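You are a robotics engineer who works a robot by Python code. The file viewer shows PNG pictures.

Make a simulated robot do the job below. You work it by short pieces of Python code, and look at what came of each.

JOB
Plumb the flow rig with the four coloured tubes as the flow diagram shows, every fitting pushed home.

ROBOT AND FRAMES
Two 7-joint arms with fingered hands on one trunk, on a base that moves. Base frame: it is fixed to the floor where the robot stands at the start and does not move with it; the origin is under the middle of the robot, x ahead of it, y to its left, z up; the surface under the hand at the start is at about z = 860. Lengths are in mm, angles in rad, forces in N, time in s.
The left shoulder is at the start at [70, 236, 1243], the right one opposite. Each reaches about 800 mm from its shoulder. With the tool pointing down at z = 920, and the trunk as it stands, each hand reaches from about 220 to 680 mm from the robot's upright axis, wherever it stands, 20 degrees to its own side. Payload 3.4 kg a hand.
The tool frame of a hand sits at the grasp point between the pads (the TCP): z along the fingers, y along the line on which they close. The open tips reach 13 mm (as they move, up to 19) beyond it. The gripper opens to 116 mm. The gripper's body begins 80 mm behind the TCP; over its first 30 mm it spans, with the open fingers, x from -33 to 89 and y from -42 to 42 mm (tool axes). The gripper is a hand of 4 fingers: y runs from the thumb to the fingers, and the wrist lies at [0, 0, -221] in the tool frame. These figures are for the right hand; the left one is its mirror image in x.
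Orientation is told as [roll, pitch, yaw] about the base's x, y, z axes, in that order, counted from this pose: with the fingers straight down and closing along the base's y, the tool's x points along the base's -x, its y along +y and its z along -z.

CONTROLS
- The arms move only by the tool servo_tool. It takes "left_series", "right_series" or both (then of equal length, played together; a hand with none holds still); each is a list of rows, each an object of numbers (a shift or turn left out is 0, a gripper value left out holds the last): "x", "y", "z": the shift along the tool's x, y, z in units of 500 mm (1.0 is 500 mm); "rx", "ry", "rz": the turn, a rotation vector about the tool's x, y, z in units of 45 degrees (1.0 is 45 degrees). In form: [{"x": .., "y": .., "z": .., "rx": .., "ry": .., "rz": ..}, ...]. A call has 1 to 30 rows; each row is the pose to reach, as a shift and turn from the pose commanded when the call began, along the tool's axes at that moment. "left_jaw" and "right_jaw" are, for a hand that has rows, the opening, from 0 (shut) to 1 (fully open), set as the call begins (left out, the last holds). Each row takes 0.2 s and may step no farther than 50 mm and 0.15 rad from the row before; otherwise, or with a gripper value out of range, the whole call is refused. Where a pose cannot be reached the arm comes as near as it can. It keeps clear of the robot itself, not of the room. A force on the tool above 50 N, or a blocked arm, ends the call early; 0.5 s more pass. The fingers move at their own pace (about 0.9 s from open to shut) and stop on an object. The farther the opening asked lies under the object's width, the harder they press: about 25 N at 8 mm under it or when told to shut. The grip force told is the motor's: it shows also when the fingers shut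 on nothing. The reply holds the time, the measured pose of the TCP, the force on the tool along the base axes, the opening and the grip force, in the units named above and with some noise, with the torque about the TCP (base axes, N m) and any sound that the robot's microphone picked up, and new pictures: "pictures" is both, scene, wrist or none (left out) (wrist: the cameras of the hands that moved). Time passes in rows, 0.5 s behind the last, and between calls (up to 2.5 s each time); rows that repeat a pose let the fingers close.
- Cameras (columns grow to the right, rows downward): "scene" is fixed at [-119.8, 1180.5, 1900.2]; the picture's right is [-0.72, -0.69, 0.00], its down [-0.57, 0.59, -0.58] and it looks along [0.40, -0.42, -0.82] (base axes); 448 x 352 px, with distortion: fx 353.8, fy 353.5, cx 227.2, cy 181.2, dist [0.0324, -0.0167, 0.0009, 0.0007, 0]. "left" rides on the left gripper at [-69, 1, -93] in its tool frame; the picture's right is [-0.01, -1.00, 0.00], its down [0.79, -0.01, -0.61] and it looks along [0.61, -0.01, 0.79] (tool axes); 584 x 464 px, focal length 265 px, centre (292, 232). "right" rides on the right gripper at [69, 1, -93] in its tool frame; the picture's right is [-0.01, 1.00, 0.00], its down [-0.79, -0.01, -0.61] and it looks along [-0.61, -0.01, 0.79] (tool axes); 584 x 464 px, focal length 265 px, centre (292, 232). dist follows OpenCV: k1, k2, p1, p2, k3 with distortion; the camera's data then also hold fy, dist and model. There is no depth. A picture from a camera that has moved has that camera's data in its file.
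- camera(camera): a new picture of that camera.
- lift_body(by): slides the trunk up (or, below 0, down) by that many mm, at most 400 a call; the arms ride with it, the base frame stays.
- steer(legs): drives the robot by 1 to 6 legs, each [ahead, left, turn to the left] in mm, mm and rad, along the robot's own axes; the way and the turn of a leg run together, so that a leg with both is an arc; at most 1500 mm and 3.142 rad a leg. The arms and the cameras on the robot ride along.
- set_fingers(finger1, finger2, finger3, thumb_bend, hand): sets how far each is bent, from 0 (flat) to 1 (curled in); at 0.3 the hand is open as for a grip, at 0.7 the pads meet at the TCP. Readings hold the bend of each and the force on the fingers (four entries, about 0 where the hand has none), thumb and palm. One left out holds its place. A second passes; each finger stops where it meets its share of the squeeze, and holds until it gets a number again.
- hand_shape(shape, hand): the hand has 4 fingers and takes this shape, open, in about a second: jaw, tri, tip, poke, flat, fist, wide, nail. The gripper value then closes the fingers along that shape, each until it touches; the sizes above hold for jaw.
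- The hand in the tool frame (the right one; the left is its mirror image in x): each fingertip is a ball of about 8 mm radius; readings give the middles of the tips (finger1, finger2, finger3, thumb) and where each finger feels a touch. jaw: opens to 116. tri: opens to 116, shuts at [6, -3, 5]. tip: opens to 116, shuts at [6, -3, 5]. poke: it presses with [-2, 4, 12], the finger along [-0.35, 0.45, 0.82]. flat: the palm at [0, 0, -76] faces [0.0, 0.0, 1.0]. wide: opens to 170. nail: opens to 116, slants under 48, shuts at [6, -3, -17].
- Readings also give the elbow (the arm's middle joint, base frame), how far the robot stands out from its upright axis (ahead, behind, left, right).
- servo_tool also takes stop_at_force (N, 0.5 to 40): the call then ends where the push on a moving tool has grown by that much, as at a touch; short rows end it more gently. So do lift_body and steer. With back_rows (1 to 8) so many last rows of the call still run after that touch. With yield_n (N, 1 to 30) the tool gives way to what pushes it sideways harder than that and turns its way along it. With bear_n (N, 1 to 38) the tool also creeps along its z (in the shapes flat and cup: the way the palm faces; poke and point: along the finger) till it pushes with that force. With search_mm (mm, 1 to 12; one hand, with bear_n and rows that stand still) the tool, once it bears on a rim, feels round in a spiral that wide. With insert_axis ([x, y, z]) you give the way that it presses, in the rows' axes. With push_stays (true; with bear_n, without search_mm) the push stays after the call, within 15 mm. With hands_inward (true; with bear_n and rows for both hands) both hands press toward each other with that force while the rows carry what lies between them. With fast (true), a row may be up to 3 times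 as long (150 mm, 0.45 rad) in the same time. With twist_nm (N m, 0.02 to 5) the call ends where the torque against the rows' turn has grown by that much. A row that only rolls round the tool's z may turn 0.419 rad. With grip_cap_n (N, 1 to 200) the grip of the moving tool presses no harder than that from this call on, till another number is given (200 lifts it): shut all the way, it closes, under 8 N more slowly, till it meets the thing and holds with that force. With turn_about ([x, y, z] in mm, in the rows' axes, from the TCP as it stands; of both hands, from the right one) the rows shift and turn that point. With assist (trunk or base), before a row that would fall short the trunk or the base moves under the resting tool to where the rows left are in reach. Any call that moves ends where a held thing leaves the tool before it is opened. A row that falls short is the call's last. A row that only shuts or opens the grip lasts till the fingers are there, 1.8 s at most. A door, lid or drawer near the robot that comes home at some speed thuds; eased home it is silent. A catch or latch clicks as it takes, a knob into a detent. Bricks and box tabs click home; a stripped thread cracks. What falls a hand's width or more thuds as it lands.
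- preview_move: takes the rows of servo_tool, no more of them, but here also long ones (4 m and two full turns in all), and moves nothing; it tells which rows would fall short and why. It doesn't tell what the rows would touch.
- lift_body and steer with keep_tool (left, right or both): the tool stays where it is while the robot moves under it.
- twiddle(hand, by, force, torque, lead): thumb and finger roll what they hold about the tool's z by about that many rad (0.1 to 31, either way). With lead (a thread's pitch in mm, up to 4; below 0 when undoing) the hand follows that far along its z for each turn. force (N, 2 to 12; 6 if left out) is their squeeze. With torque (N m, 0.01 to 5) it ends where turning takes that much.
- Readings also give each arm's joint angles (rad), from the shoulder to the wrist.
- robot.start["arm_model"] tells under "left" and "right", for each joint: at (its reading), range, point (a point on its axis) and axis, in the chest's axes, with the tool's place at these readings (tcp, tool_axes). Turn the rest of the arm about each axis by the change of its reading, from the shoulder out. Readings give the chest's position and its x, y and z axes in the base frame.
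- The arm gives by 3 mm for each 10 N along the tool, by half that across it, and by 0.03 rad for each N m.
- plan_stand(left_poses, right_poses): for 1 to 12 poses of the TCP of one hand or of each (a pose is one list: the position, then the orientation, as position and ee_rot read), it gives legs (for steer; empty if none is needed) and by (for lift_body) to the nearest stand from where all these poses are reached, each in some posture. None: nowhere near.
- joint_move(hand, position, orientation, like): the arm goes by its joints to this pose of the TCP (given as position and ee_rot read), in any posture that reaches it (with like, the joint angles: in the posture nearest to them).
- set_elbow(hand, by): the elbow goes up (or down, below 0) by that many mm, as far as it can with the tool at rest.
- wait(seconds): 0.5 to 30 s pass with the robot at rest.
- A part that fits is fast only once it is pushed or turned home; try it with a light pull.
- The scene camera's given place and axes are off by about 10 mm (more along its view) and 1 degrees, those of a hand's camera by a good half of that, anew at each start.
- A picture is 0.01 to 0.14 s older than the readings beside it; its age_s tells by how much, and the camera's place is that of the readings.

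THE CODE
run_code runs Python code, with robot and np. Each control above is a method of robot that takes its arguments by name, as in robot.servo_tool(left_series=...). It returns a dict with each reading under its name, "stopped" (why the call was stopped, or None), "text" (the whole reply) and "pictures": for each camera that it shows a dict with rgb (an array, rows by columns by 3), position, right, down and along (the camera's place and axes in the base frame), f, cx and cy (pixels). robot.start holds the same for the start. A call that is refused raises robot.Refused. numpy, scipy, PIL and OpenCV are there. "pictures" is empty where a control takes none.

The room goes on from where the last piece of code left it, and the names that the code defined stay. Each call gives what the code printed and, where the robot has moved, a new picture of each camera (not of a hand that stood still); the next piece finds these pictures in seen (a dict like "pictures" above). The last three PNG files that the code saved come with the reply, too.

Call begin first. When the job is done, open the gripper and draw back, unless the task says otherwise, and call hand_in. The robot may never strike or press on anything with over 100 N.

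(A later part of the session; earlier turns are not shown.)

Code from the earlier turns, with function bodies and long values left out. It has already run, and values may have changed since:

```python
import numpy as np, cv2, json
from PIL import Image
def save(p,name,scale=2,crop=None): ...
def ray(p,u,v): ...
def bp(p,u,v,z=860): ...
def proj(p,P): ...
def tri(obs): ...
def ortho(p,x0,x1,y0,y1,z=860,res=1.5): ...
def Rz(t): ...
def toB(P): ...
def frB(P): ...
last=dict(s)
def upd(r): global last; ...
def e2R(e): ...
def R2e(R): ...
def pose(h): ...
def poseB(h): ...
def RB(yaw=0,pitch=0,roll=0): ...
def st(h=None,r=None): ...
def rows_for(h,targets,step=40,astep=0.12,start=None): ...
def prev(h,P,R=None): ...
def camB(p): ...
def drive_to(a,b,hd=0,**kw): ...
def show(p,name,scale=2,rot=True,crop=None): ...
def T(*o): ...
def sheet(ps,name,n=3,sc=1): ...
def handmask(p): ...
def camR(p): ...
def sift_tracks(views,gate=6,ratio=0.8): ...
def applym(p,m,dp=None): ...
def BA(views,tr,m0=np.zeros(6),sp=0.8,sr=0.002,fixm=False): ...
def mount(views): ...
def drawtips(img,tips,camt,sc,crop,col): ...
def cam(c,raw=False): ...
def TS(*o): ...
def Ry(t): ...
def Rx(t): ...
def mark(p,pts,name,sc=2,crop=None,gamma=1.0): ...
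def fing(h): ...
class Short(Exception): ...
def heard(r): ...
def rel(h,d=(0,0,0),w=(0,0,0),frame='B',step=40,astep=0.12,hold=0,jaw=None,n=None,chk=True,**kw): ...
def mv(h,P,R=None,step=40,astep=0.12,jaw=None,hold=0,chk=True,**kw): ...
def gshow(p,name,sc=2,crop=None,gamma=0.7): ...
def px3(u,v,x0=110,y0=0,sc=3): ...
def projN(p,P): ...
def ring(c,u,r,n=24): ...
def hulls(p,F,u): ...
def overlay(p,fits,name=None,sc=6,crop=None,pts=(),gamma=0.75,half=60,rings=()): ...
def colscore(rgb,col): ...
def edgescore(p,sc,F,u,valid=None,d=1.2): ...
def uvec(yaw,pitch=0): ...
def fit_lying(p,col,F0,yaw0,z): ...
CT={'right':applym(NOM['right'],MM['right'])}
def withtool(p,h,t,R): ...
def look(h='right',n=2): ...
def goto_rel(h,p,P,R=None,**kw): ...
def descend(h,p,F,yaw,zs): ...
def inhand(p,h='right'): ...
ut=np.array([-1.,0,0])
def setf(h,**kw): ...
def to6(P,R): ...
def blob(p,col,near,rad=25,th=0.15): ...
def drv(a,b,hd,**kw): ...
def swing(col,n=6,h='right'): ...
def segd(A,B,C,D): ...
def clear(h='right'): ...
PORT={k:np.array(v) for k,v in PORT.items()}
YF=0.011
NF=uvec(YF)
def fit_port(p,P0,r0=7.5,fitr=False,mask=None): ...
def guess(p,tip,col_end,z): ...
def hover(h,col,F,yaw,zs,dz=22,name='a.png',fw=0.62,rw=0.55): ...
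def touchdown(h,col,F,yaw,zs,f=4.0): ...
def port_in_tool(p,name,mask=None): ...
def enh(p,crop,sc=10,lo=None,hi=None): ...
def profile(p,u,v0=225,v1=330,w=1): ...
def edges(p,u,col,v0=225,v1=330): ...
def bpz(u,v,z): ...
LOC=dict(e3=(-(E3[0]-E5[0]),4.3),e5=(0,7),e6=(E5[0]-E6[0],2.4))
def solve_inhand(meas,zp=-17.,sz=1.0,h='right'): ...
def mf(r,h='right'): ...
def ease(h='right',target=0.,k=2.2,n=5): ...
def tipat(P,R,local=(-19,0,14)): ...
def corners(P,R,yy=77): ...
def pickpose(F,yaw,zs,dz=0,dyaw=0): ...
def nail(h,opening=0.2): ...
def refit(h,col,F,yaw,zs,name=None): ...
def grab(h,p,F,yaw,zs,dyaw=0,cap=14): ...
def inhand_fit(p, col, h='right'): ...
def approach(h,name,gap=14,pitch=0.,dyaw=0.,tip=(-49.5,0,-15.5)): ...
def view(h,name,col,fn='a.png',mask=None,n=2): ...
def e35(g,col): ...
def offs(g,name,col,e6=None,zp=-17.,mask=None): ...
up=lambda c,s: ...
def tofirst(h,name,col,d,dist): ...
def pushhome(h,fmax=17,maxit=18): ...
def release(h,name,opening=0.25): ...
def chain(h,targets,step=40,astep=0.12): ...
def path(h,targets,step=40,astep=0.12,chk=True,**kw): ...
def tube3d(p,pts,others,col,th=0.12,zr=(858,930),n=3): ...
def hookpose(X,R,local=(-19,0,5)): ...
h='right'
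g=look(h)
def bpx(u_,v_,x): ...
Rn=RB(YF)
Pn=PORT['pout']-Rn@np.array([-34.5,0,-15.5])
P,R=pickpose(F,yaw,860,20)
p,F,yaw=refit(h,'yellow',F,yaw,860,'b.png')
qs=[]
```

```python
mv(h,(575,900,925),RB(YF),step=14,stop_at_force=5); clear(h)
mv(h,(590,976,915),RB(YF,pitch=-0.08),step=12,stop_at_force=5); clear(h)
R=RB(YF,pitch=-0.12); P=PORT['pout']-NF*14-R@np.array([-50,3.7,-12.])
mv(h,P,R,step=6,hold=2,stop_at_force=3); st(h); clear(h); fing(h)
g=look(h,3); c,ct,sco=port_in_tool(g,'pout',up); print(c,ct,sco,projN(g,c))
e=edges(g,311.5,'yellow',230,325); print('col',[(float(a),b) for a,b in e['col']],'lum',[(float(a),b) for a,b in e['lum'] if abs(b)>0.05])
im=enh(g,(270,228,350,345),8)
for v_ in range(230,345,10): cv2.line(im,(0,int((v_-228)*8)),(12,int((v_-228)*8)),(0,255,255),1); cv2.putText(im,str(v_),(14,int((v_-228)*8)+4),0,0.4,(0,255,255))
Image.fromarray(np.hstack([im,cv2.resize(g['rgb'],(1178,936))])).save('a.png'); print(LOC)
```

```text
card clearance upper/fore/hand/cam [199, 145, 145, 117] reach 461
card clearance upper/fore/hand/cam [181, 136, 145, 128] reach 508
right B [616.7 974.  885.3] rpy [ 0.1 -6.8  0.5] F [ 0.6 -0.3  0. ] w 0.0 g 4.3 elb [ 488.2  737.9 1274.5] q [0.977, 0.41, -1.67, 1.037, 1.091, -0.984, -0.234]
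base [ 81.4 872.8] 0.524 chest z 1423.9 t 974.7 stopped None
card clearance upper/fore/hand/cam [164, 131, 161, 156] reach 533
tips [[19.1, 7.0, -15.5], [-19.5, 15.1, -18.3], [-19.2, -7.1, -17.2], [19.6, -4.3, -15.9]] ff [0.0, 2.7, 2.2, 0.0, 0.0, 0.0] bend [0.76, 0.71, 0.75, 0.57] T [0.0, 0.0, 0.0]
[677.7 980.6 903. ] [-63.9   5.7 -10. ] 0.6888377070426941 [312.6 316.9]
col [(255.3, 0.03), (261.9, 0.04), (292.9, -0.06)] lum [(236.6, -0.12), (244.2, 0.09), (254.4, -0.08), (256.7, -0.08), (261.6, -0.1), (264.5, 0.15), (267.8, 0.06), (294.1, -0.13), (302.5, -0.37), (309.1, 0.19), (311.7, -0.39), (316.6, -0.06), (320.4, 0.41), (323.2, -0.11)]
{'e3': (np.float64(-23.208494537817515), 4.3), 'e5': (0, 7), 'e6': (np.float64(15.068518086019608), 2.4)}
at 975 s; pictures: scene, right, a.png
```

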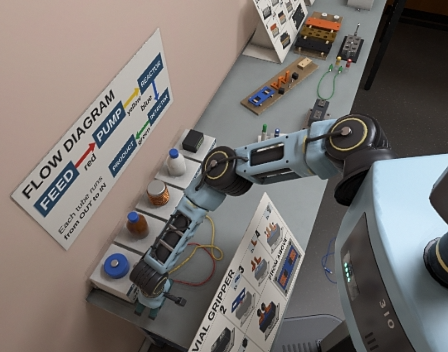

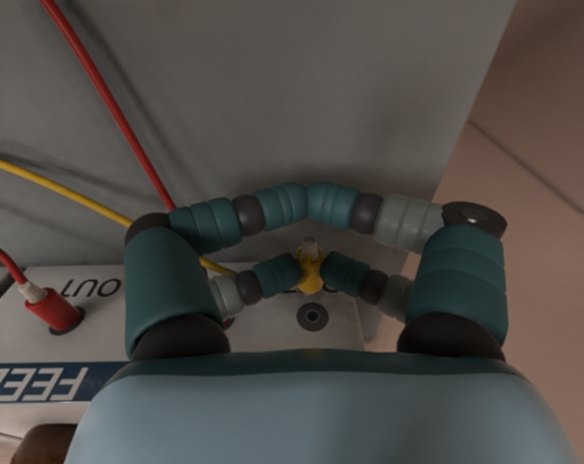

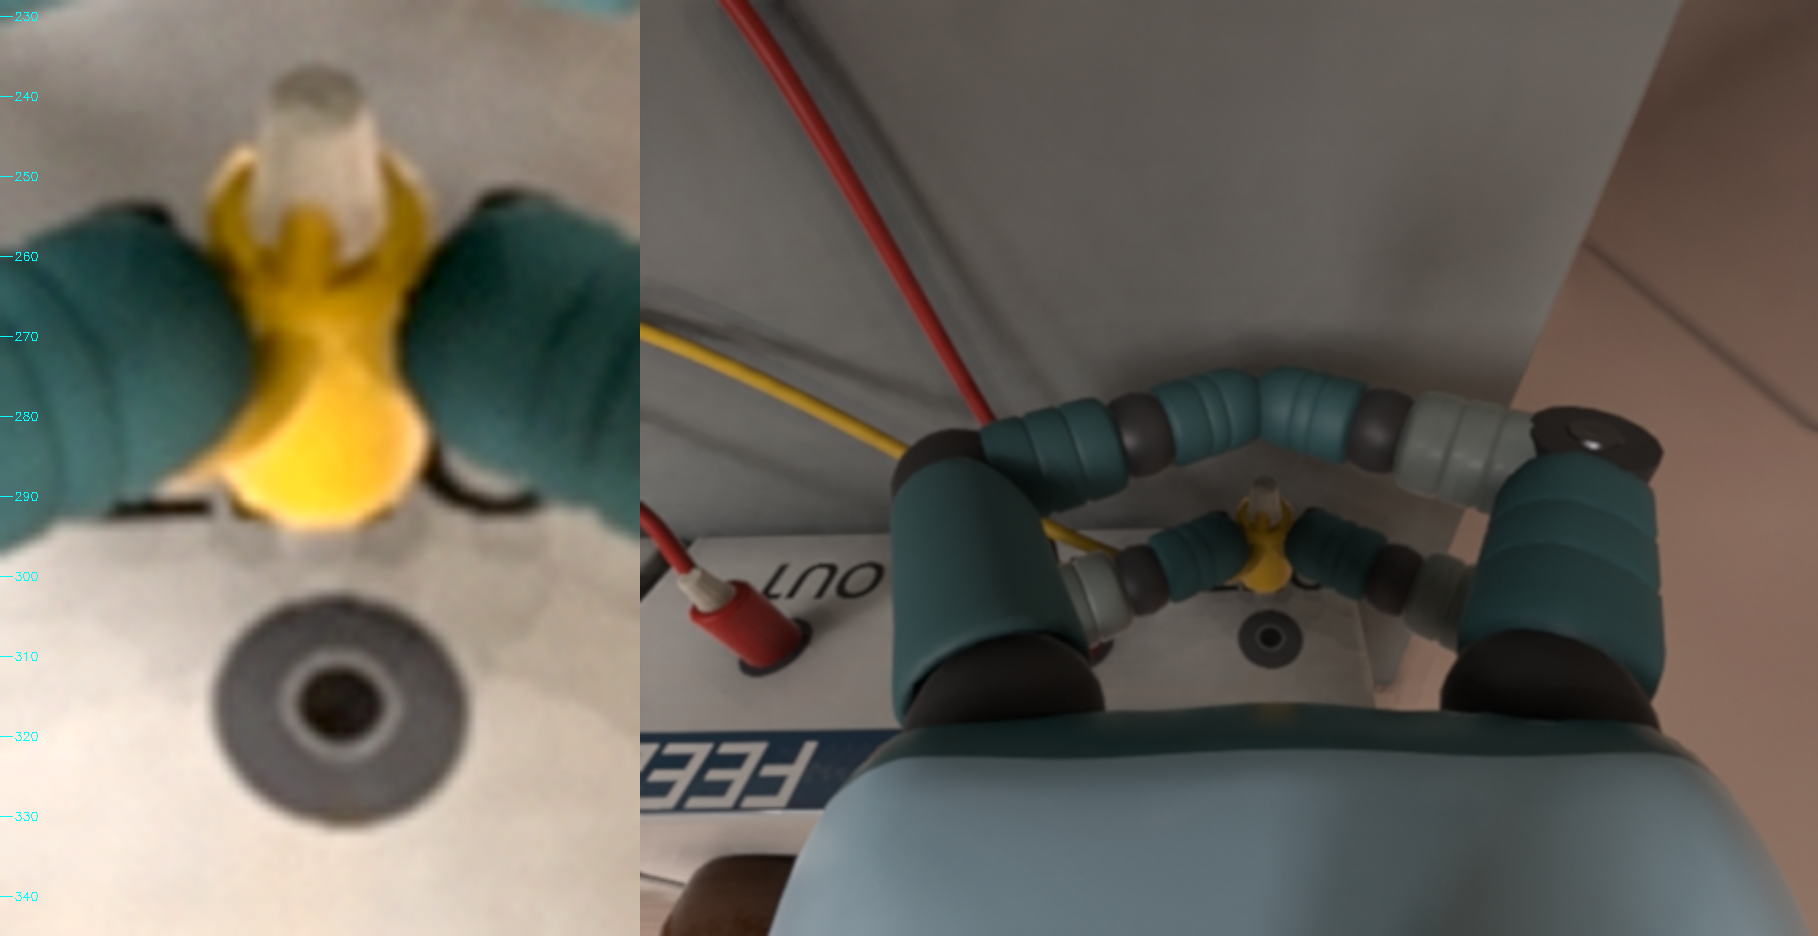

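```python
mv(h,(580,985,864),RB(YF),step=12,stop_at_force=4,chk=False)
r=rel(h,(0,0,14),frame='T',step=1.0,stop_at_force=2.5,chk=False); st(h); fing(h)
g1=look(h,1)
rel(h,jaw=0.22,hold=5,grip_cap_n=5,chk=False); g2=look(h,1)
rel(h,(0,0,20),step=2,hold=1)
g3=look(h); sheet([g1,g2,g3],'a.png',3,1); Image.fromarray(np.hstack([enh(q,(245,195,375,325),4.5) for q in (g1,g2,g3)])).save('b.png')
```

```text
STOPPED stopped in row 13 (right hand): the force on the tool changed by as much as was asked; the commanded pose now lies on the row's line, as far along as the tool got
right B [577.3 986.6 854. ] rpy [ 0.2 -0.4  0.6] F [-0.7  0.7  1.6] w 0.0 g 4.5 elb [ 468.4  763.  1252.2] q [0.901, 0.298, -1.628, 0.873, 1.183, -0.974, -0.344]
base [ 81.4 872.8] 0.524 chest z 1423.8 t 980.1 stopped stopped in row 13 (right hand): the force on the tool changed by as much as was asked; the commanded pose now lies on the row's line, as far along as the tool got
tips [[19.1, 7.0, -15.5], [-19.5, 15.1, -18.3], [-18.9, -8.3, -18.8], [19.6, -4.3, -15.9]] ff [0.0, 3.6, 3.1, 0.0, 0.1, 0.1] bend [0.75, 0.71, 0.75, 0.57] T [0.01, -0.05, 0.01]
at 984 s; pictures: scene, right, a.png, b.png
```

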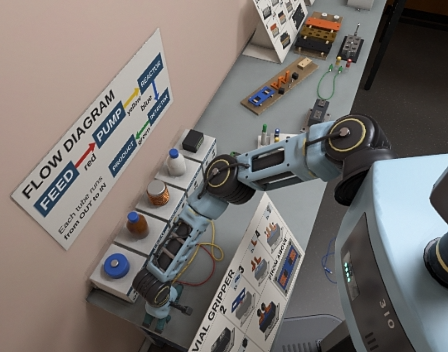

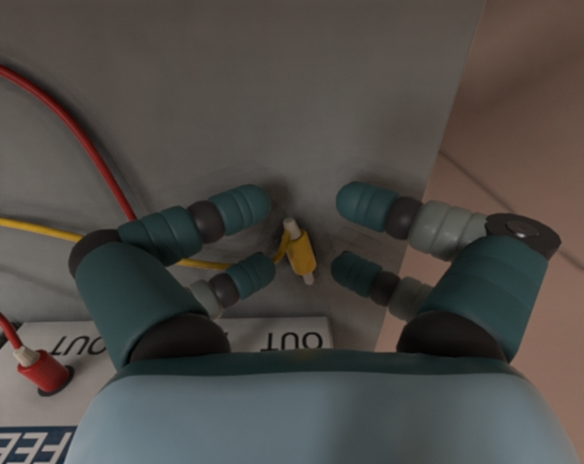

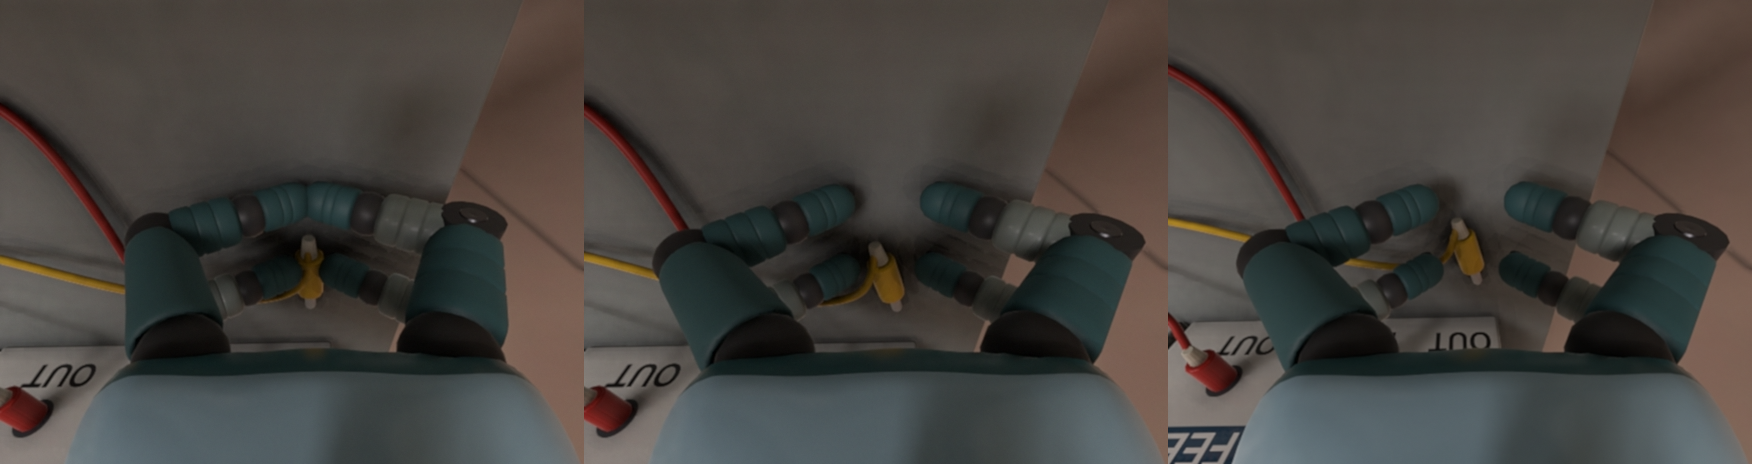

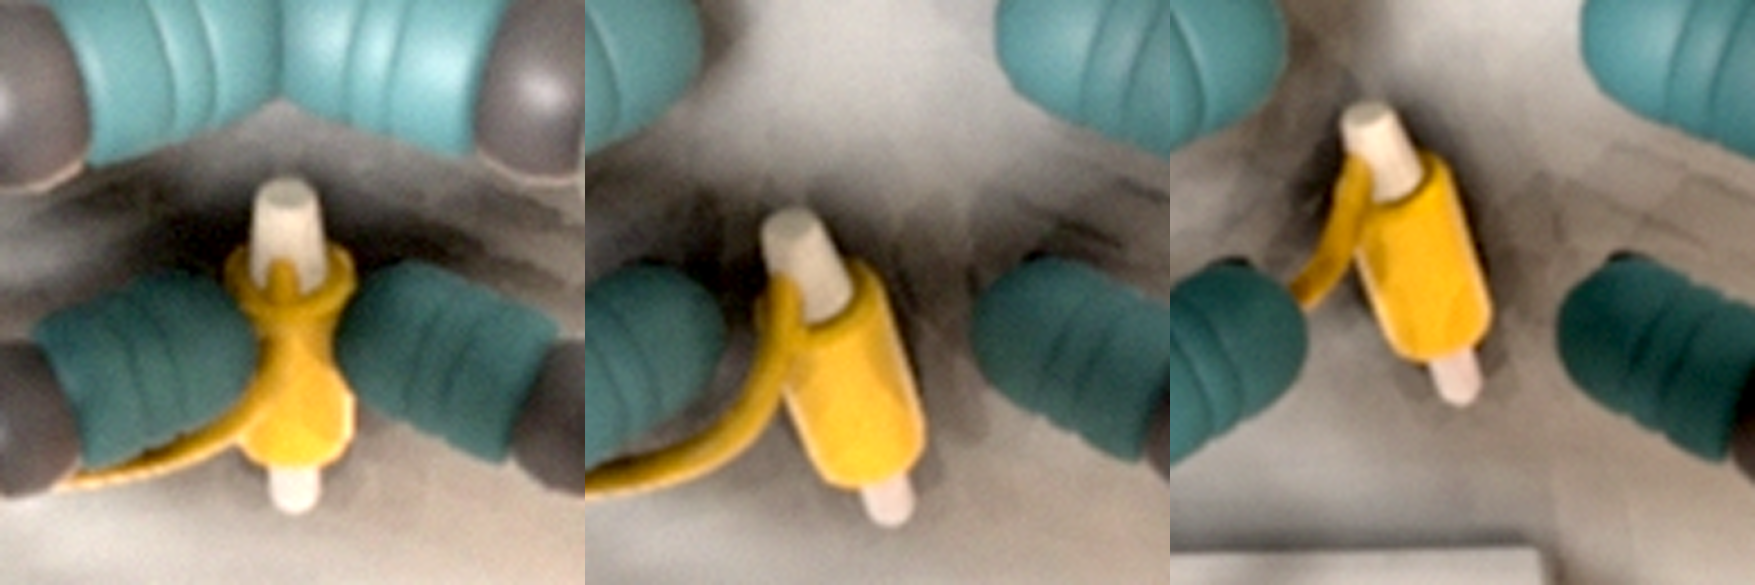

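```python
rel(h,(0,0,16),step=8,hold=2,jaw=0.6); clear(h)
P0,R0=poseB(h); p=look(h,3)
F,yaw=fit_lying(p,'yellow',P0+R0@[-34,0,0],np.radians(15),867); print(F,np.degrees(yaw))
overlay(p,[(F,uvec(yaw))],'b.png',6,half=80); Image.fromarray(enh(p,(100,100,500,350),4)).save('a.png')
```

```text
card clearance upper/fore/hand/cam [159, 125, 148, 137] reach 528
[618.5 988.6 867. ] 14.870432050672754
at 985 s; pictures: scene, right, b.png, a.png
```

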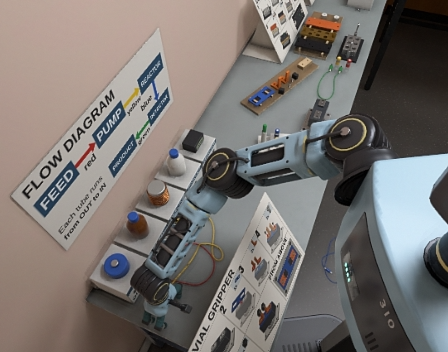

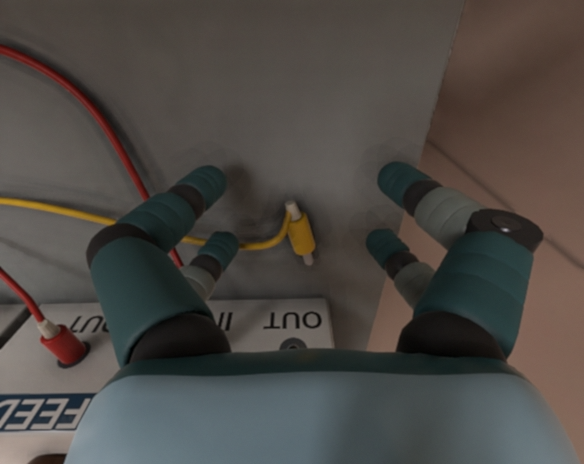

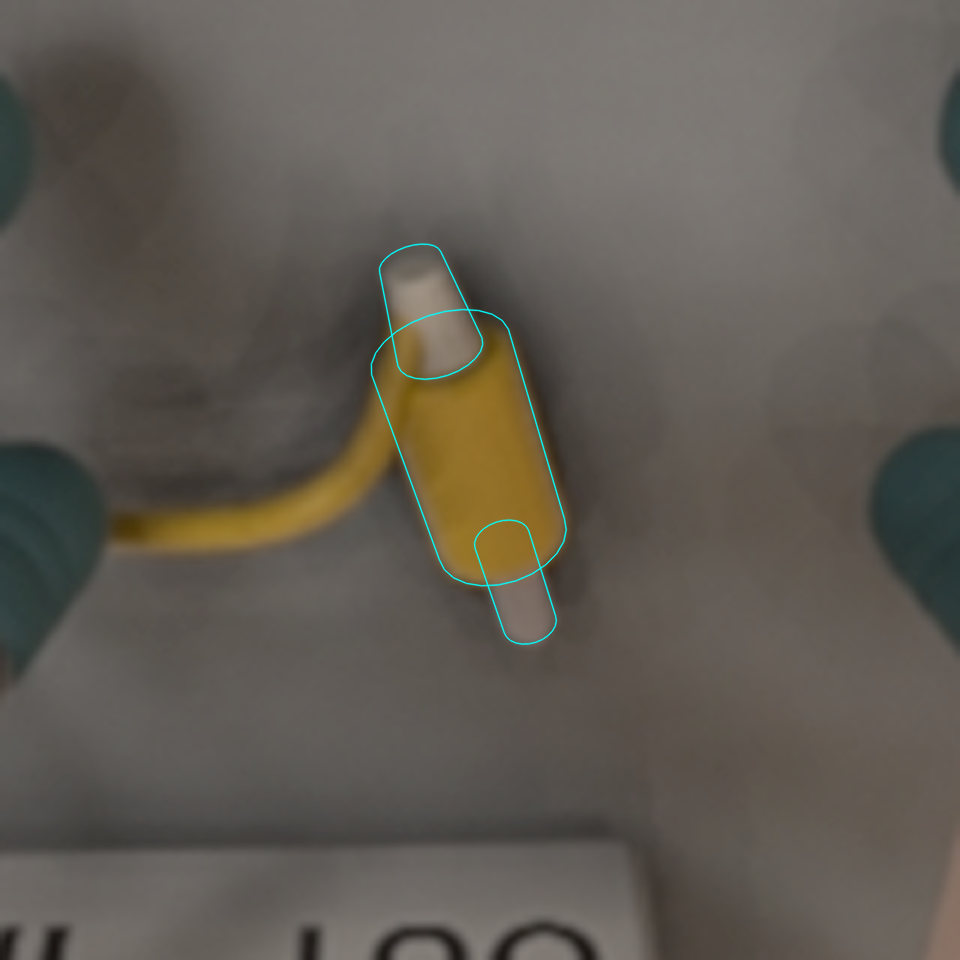

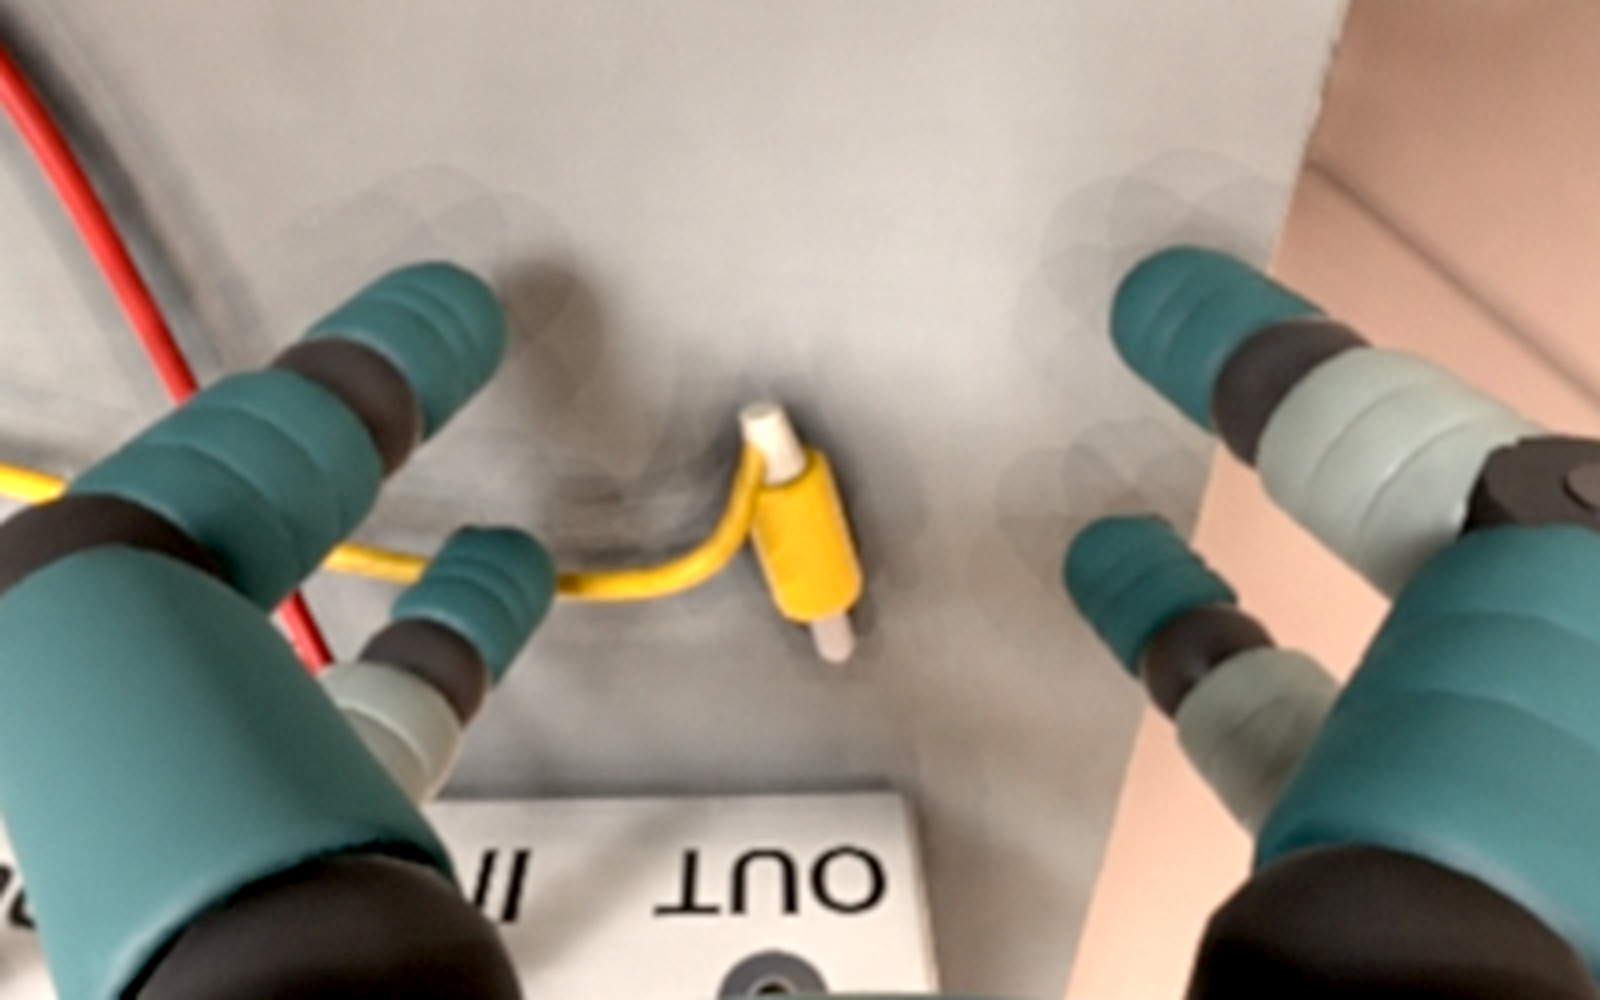

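```python
u=uvec(yaw); v=uvec(yaw+np.pi/2)
for px in [(735,520),(700,565),(650,583),(570,588),(400,568)]:
    X=bp(p,100+px[0]/4,100+px[1]/4,866); print(px,X[:2],round((X-F)@u,1),round((X-F)@v,1))
rel(h,(0,0,25),step=12)
upd(robot.hand_shape(shape='jaw',hand=h)); rel(h,jaw=0.3,hold=4); fing(h)
R=RB(0.0,pitch=0.1)
X=np.array([627.,988.,868.])       # middle between the front tips
mv(h,X+[0,0,22]-R@[-19,0,5],R,step=8,hold=2,stop_at_force=3); clear(h)
p1=look(h); t,Rt=p1['tool']
pts=[t+Rt@np.array(k)-[0,0,22] for k in last['right_fingertips']]; print(pts)
mark(p1,pts,'a.png',4,(150,130,450,350),0.6);
```

```text
(735, 520) [604.7 975.6] -16.6 -9.0
(700, 565) [613.5 969.9] -9.6 -16.8
(650, 583) [617.1 961.7] -8.3 -25.6
(570, 588) [617.9 948.8] -10.8 -38.3
(400, 568) [613.3 922.6] -21.9 -62.4
tips [[19.0, 25.3, 5.3], [-19.2, 25.4, 5.7], [-19.1, -24.5, 5.1], [19.0, -25.0, 5.3]] ff [0.0, 0.1, 0.0, 0.0, 0.0, 0.1] bend [0.58, 0.58, 0.58, 0.58] T [-0.04, -0.01, -0.01]
card clearance upper/fore/hand/cam [158, 142, 199, 170] reach 560
[array([ 588.9, 1013.2,  872. ]), array([ 626.9, 1013.4,  867.9]), array([627. , 963.5, 868.5]), array([589.1, 962.9, 872. ])]
at 992 s; pictures: scene, right, a.png
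```

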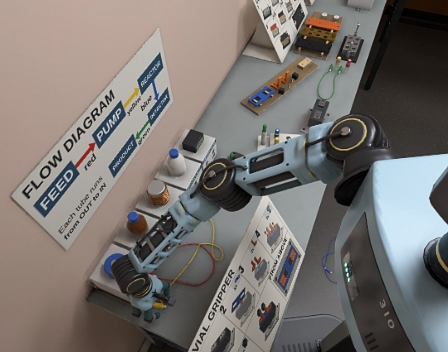

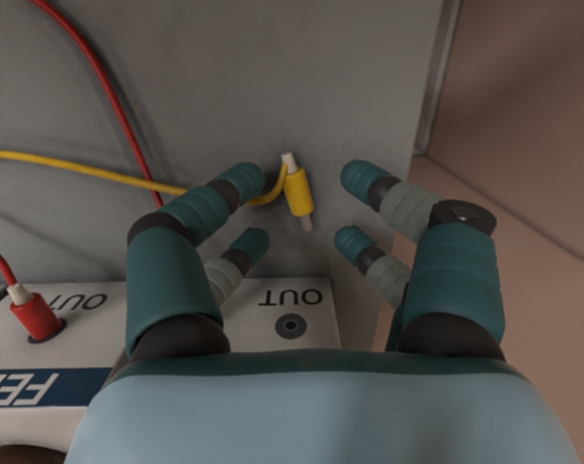

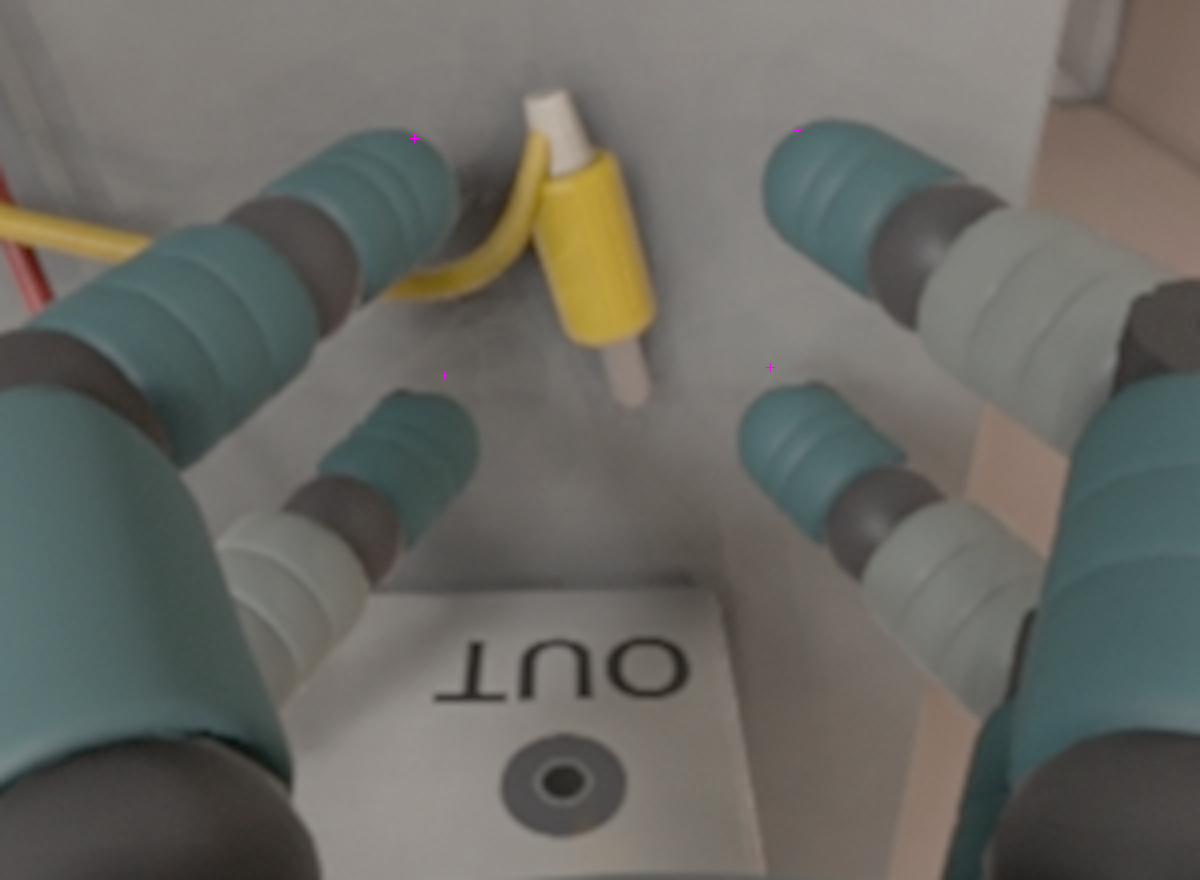

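```python
rel(h,(-3,-1,-14),step=7,stop_at_force=3)
rel(h,(0,0,-12),step=0.8,stop_at_force=2,chk=False); st(h)
rel(h,(0,0,0.8),chk=False)
qs=[]
for k in range(2):
    rel(h,(-20,-4,0),step=2.5,stop_at_force=4,chk=False); qs.append(look(h,1))
st(h)
Image.fromarray(np.hstack([enh(q,(170,140,430,340),3.4) for q in qs])).save('a.png')
```

```text
STOPPED stopped in row 11 (right hand): the force on the tool changed by as much as was asked; the commanded pose now lies on the row's line, as far along as the tool got
right B [606.6 986.8 876.7] rpy [0.  5.4 0.2] F [0.5 0.7 0.8] w 34.2 g 0.1 elb [ 467.4  786.2 1262.9] q [0.932, 0.222, -1.506, 0.635, 1.33, -1.082, -0.611]
base [ 81.4 872.8] 0.524 chest z 1423.8 t 996.2 stopped stopped in row 11 (right hand): the force on the tool changed by as much as was asked; the commanded pose now lies on the row's line, as far along as the tool got
right B [565.7 977.6 876.5] rpy [0.  5.4 0.2] F [ 0.  -0.5  0.5] w 34.2 g 0.0 elb [ 476.7  742.4 1257.7] q [0.899, 0.375, -1.545, 0.983, 1.237, -1.087, -0.386]
base [ 81.4 872.8] 0.524 chest z 1423.9 t 1001.4 stopped None
at 1001 s; pictures: scene, right, a.png
```

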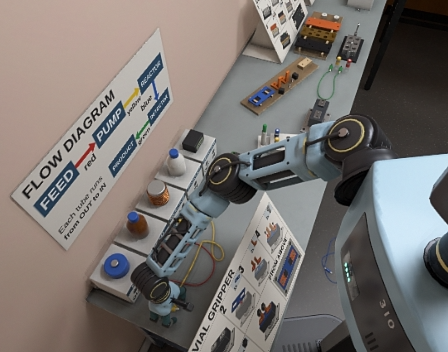

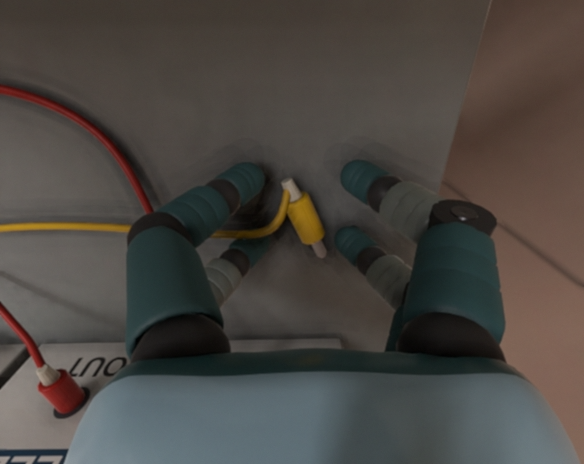

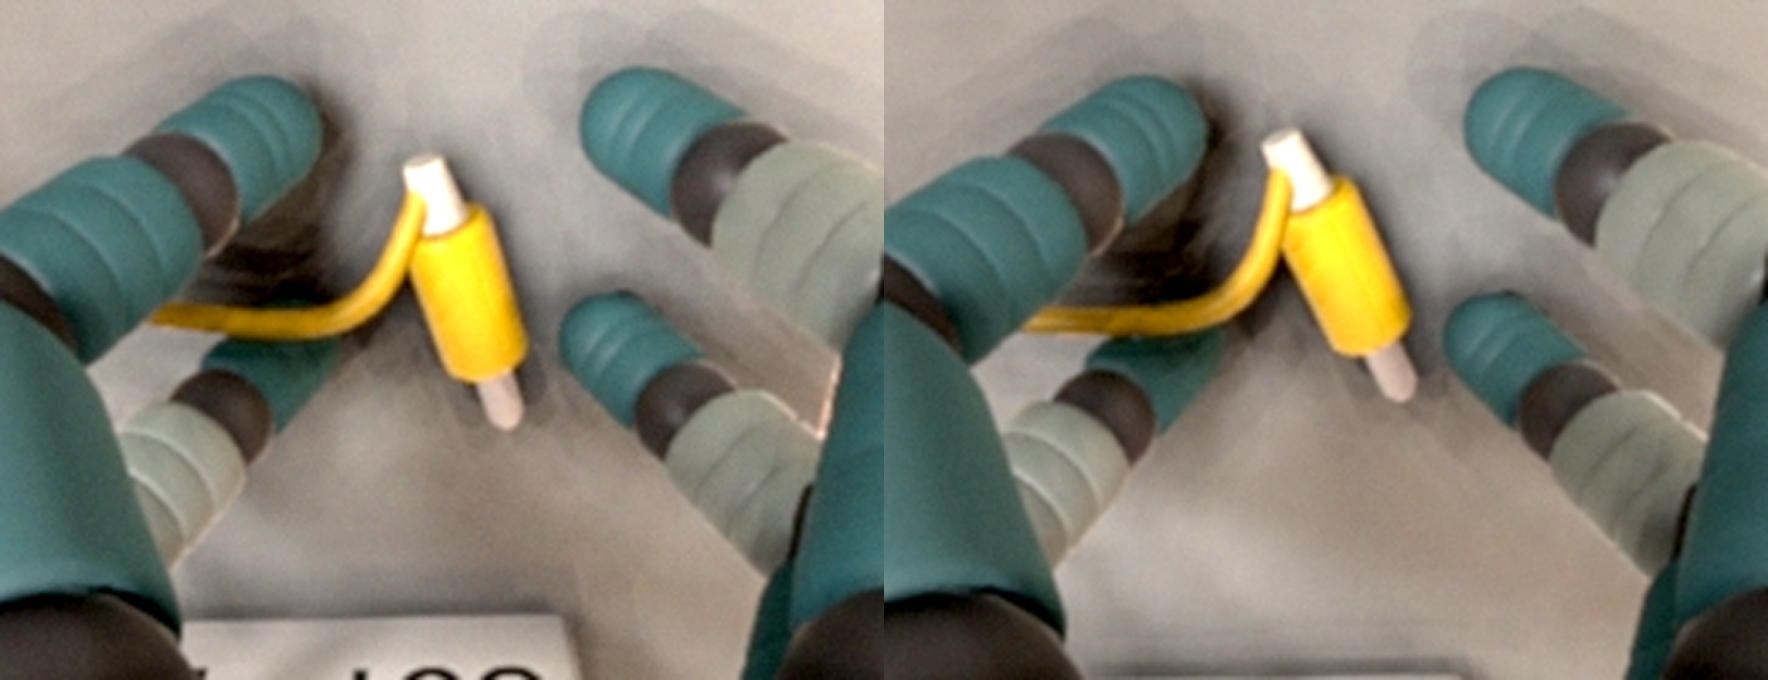

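```python
P0,R0=poseB(h); p=look(h,2)
F,yaw=guess(p,(170+(1403-884)/3.4,140+400/3.4),(170+(1280-884)/3.4,140+132/3.4),867); F,yaw=fit_lying(p,'yellow',F,yaw,867); t,Rt=p['tool']
print(F,np.degrees(yaw),Rt.T@(F-t), t+Rt@[-19,0,5])
overlay(p,[(F,uvec(yaw))],'b.png',6,half=70)
R=RB(yaw,pitch=0.1); X=F-uvec(yaw)*5; X[2]=(t+Rt@[-19,0,5])[2]
print(X)
```

```text
[580.4 983.5 867. ] 23.784819962299203 [-17.    6.2   8.1] [582.8 977.2 869.9]
[575.8 981.5 869.9]
at 1001 s; pictures: b.png
```

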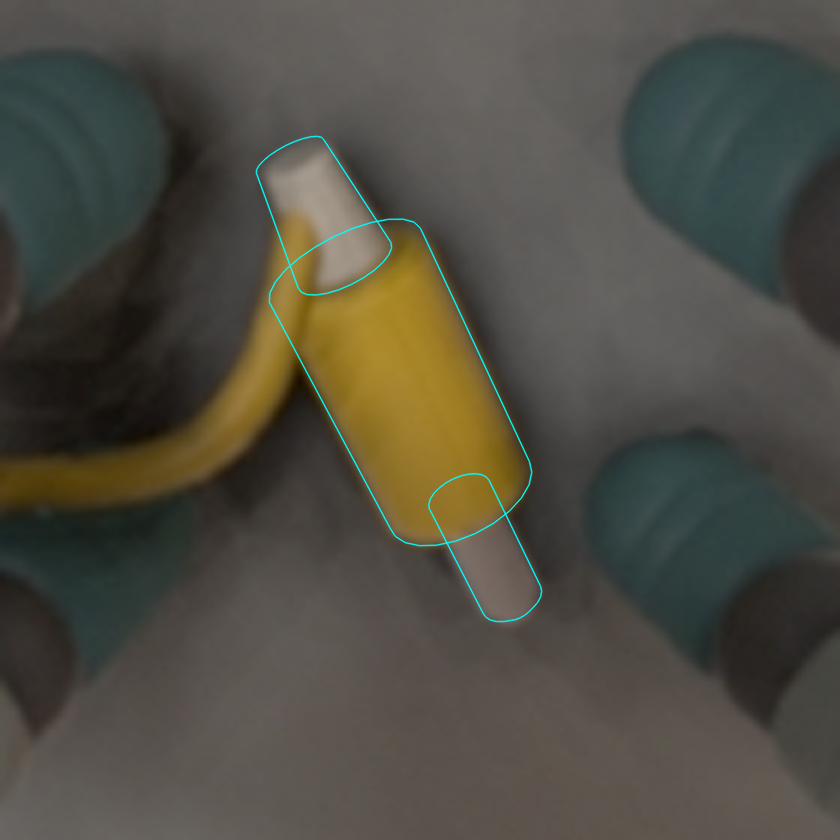

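```python
X=F-uvec(yaw)*7; X[2]=869.5
goto_rel(h,p,X-R@[-19,0,5],R,step=2,astep=0.06,hold=1,stop_at_force=4,chk=False)
rel(h,jaw=0.0,hold=8,grip_cap_n=6,chk=False); fing(h); q1=look(h,1)
rel(h,(0,0,2),chk=False)
P0,R0=poseB(h); pin=P0+R0@[-19,0,5]
R=RB(np.radians(68),pitch=0.1)
mv(h,pin+[0,4,0]-R@[-19,0,5],R,step=3,astep=0.06,hold=1,stop_at_force=4,chk=False); q2=look(h,1); fing(h); st(h); clear(h)
Image.fromarray(np.hstack([enh(q,(170,140,430,340),3.4) for q in (q1,q2)])).save('a.png')
```

```text
tips [[19.1, 6.4, 6.6], [-19.1, 10.7, 5.5], [-19.3, -12.5, 5.2], [19.4, -3.1, 6.2]] ff [0.0, 5.9, 5.6, 0.1, 0.0, 0.1] bend [0.7, 0.68, 0.66, 0.7] T [-0.03, -0.01, -0.04]
tips [[19.1, 6.4, 6.6], [-19.1, 10.7, 5.5], [-19.3, -12.5, 5.2], [19.4, -3.1, 6.2]] ff [0.0, 5.3, 5.3, 0.0, 0.0, 0.0] bend [0.7, 0.68, 0.66, 0.7] T [0.0, 0.01, -0.01]
right B [567.6 968.6 878.9] rpy [ 0.2  6.  67.8] F [-0.  -0.9 -0.1] w 0.0 g 5.8 elb [ 481.5  752.4 1267.5] q [0.963, 0.349, -1.674, 0.988, 1.232, -1.117, -1.47]
base [ 81.4 872.8] 0.524 chest z 1423.6 t 1011.7 stopped None
card clearance upper/fore/hand/cam [155, 118, 148, 148] reach 537
at 1013 s; pictures: scene, right, a.png
```

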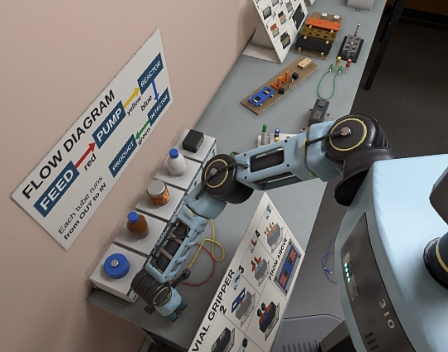

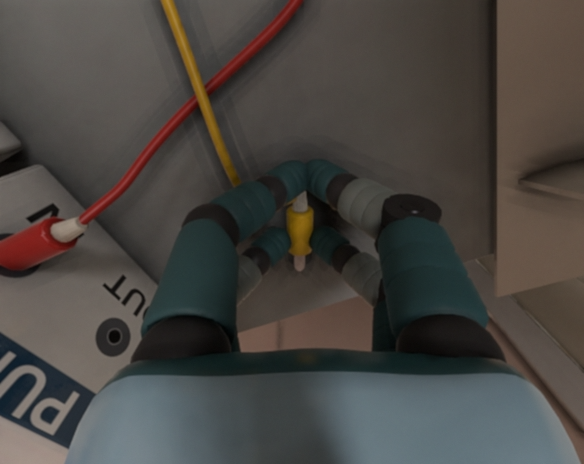

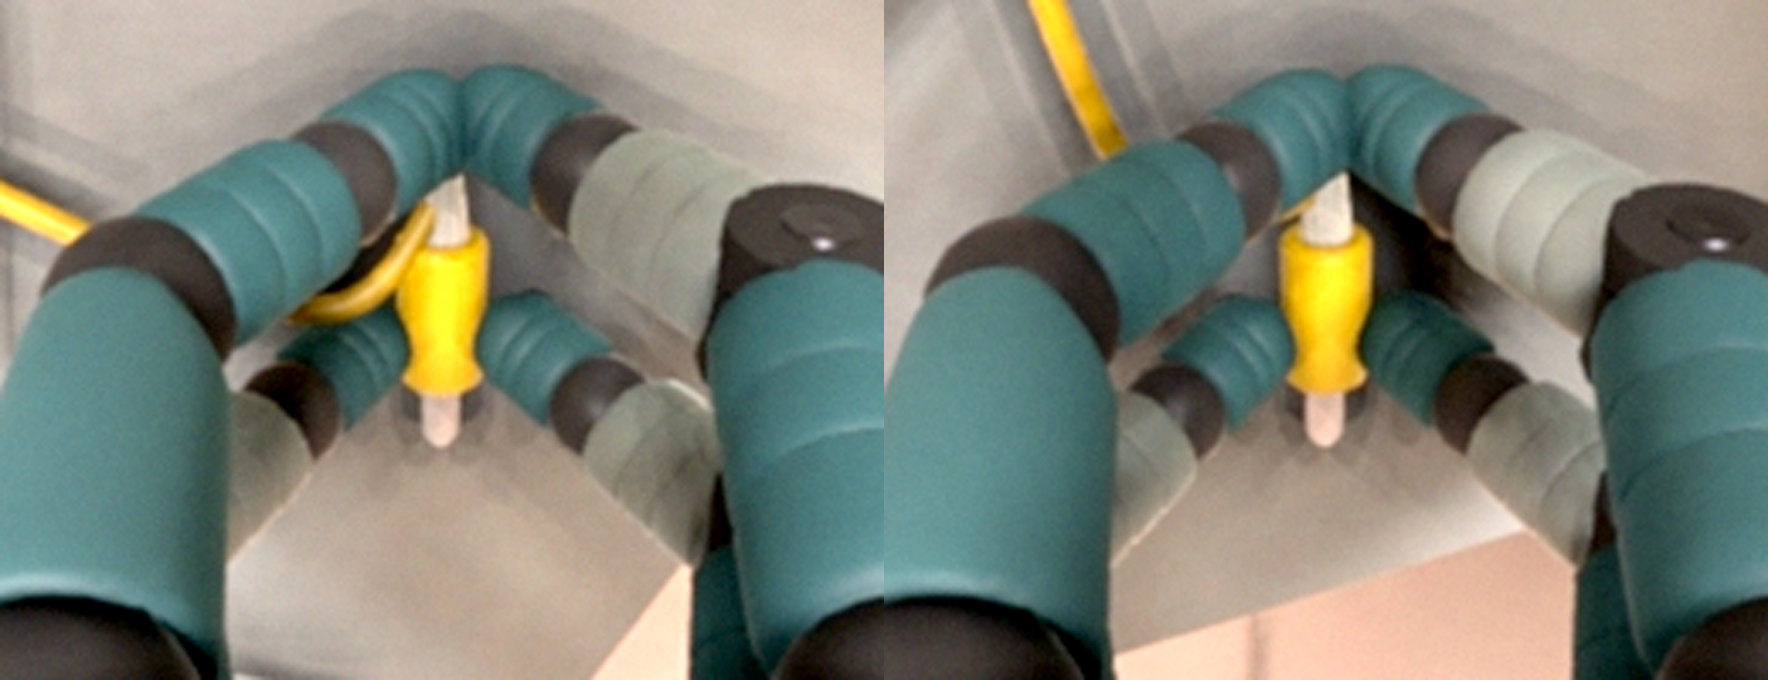

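```python
rel(h,(0,0,-5),step=0.7,stop_at_force=2,chk=False)
rel(h,jaw=0.22,hold=5,chk=False)
rel(h,(0,0,25),step=3)
nail(h,0.3)
P0,R0=poseB(h); yaw=np.radians(68); F=P0+R0@[-26,0,0]
P,R=pickpose(F,yaw,860,38); mv(h,P,R,step=6,hold=2,stop_at_force=4); clear(h)
p,F,yaw=refit(h,'yellow',F,yaw,860,'b.png'); Image.fromarray(enh(p,(100,80,500,330),4)).save('a.png')
```

```text
STOPPED stopped in row 7 (right hand): the force on the tool changed by as much as was asked; the commanded pose now lies on the row's line, as far along as the tool got
card clearance upper/fore/hand/cam [167, 122, 136, 136] reach 507
fit [574.8 992.8 867. ] 75.2 in tool [-33.7   1.8  22.9]
at 1026 s; pictures: scene, right, b.png, a.png
```

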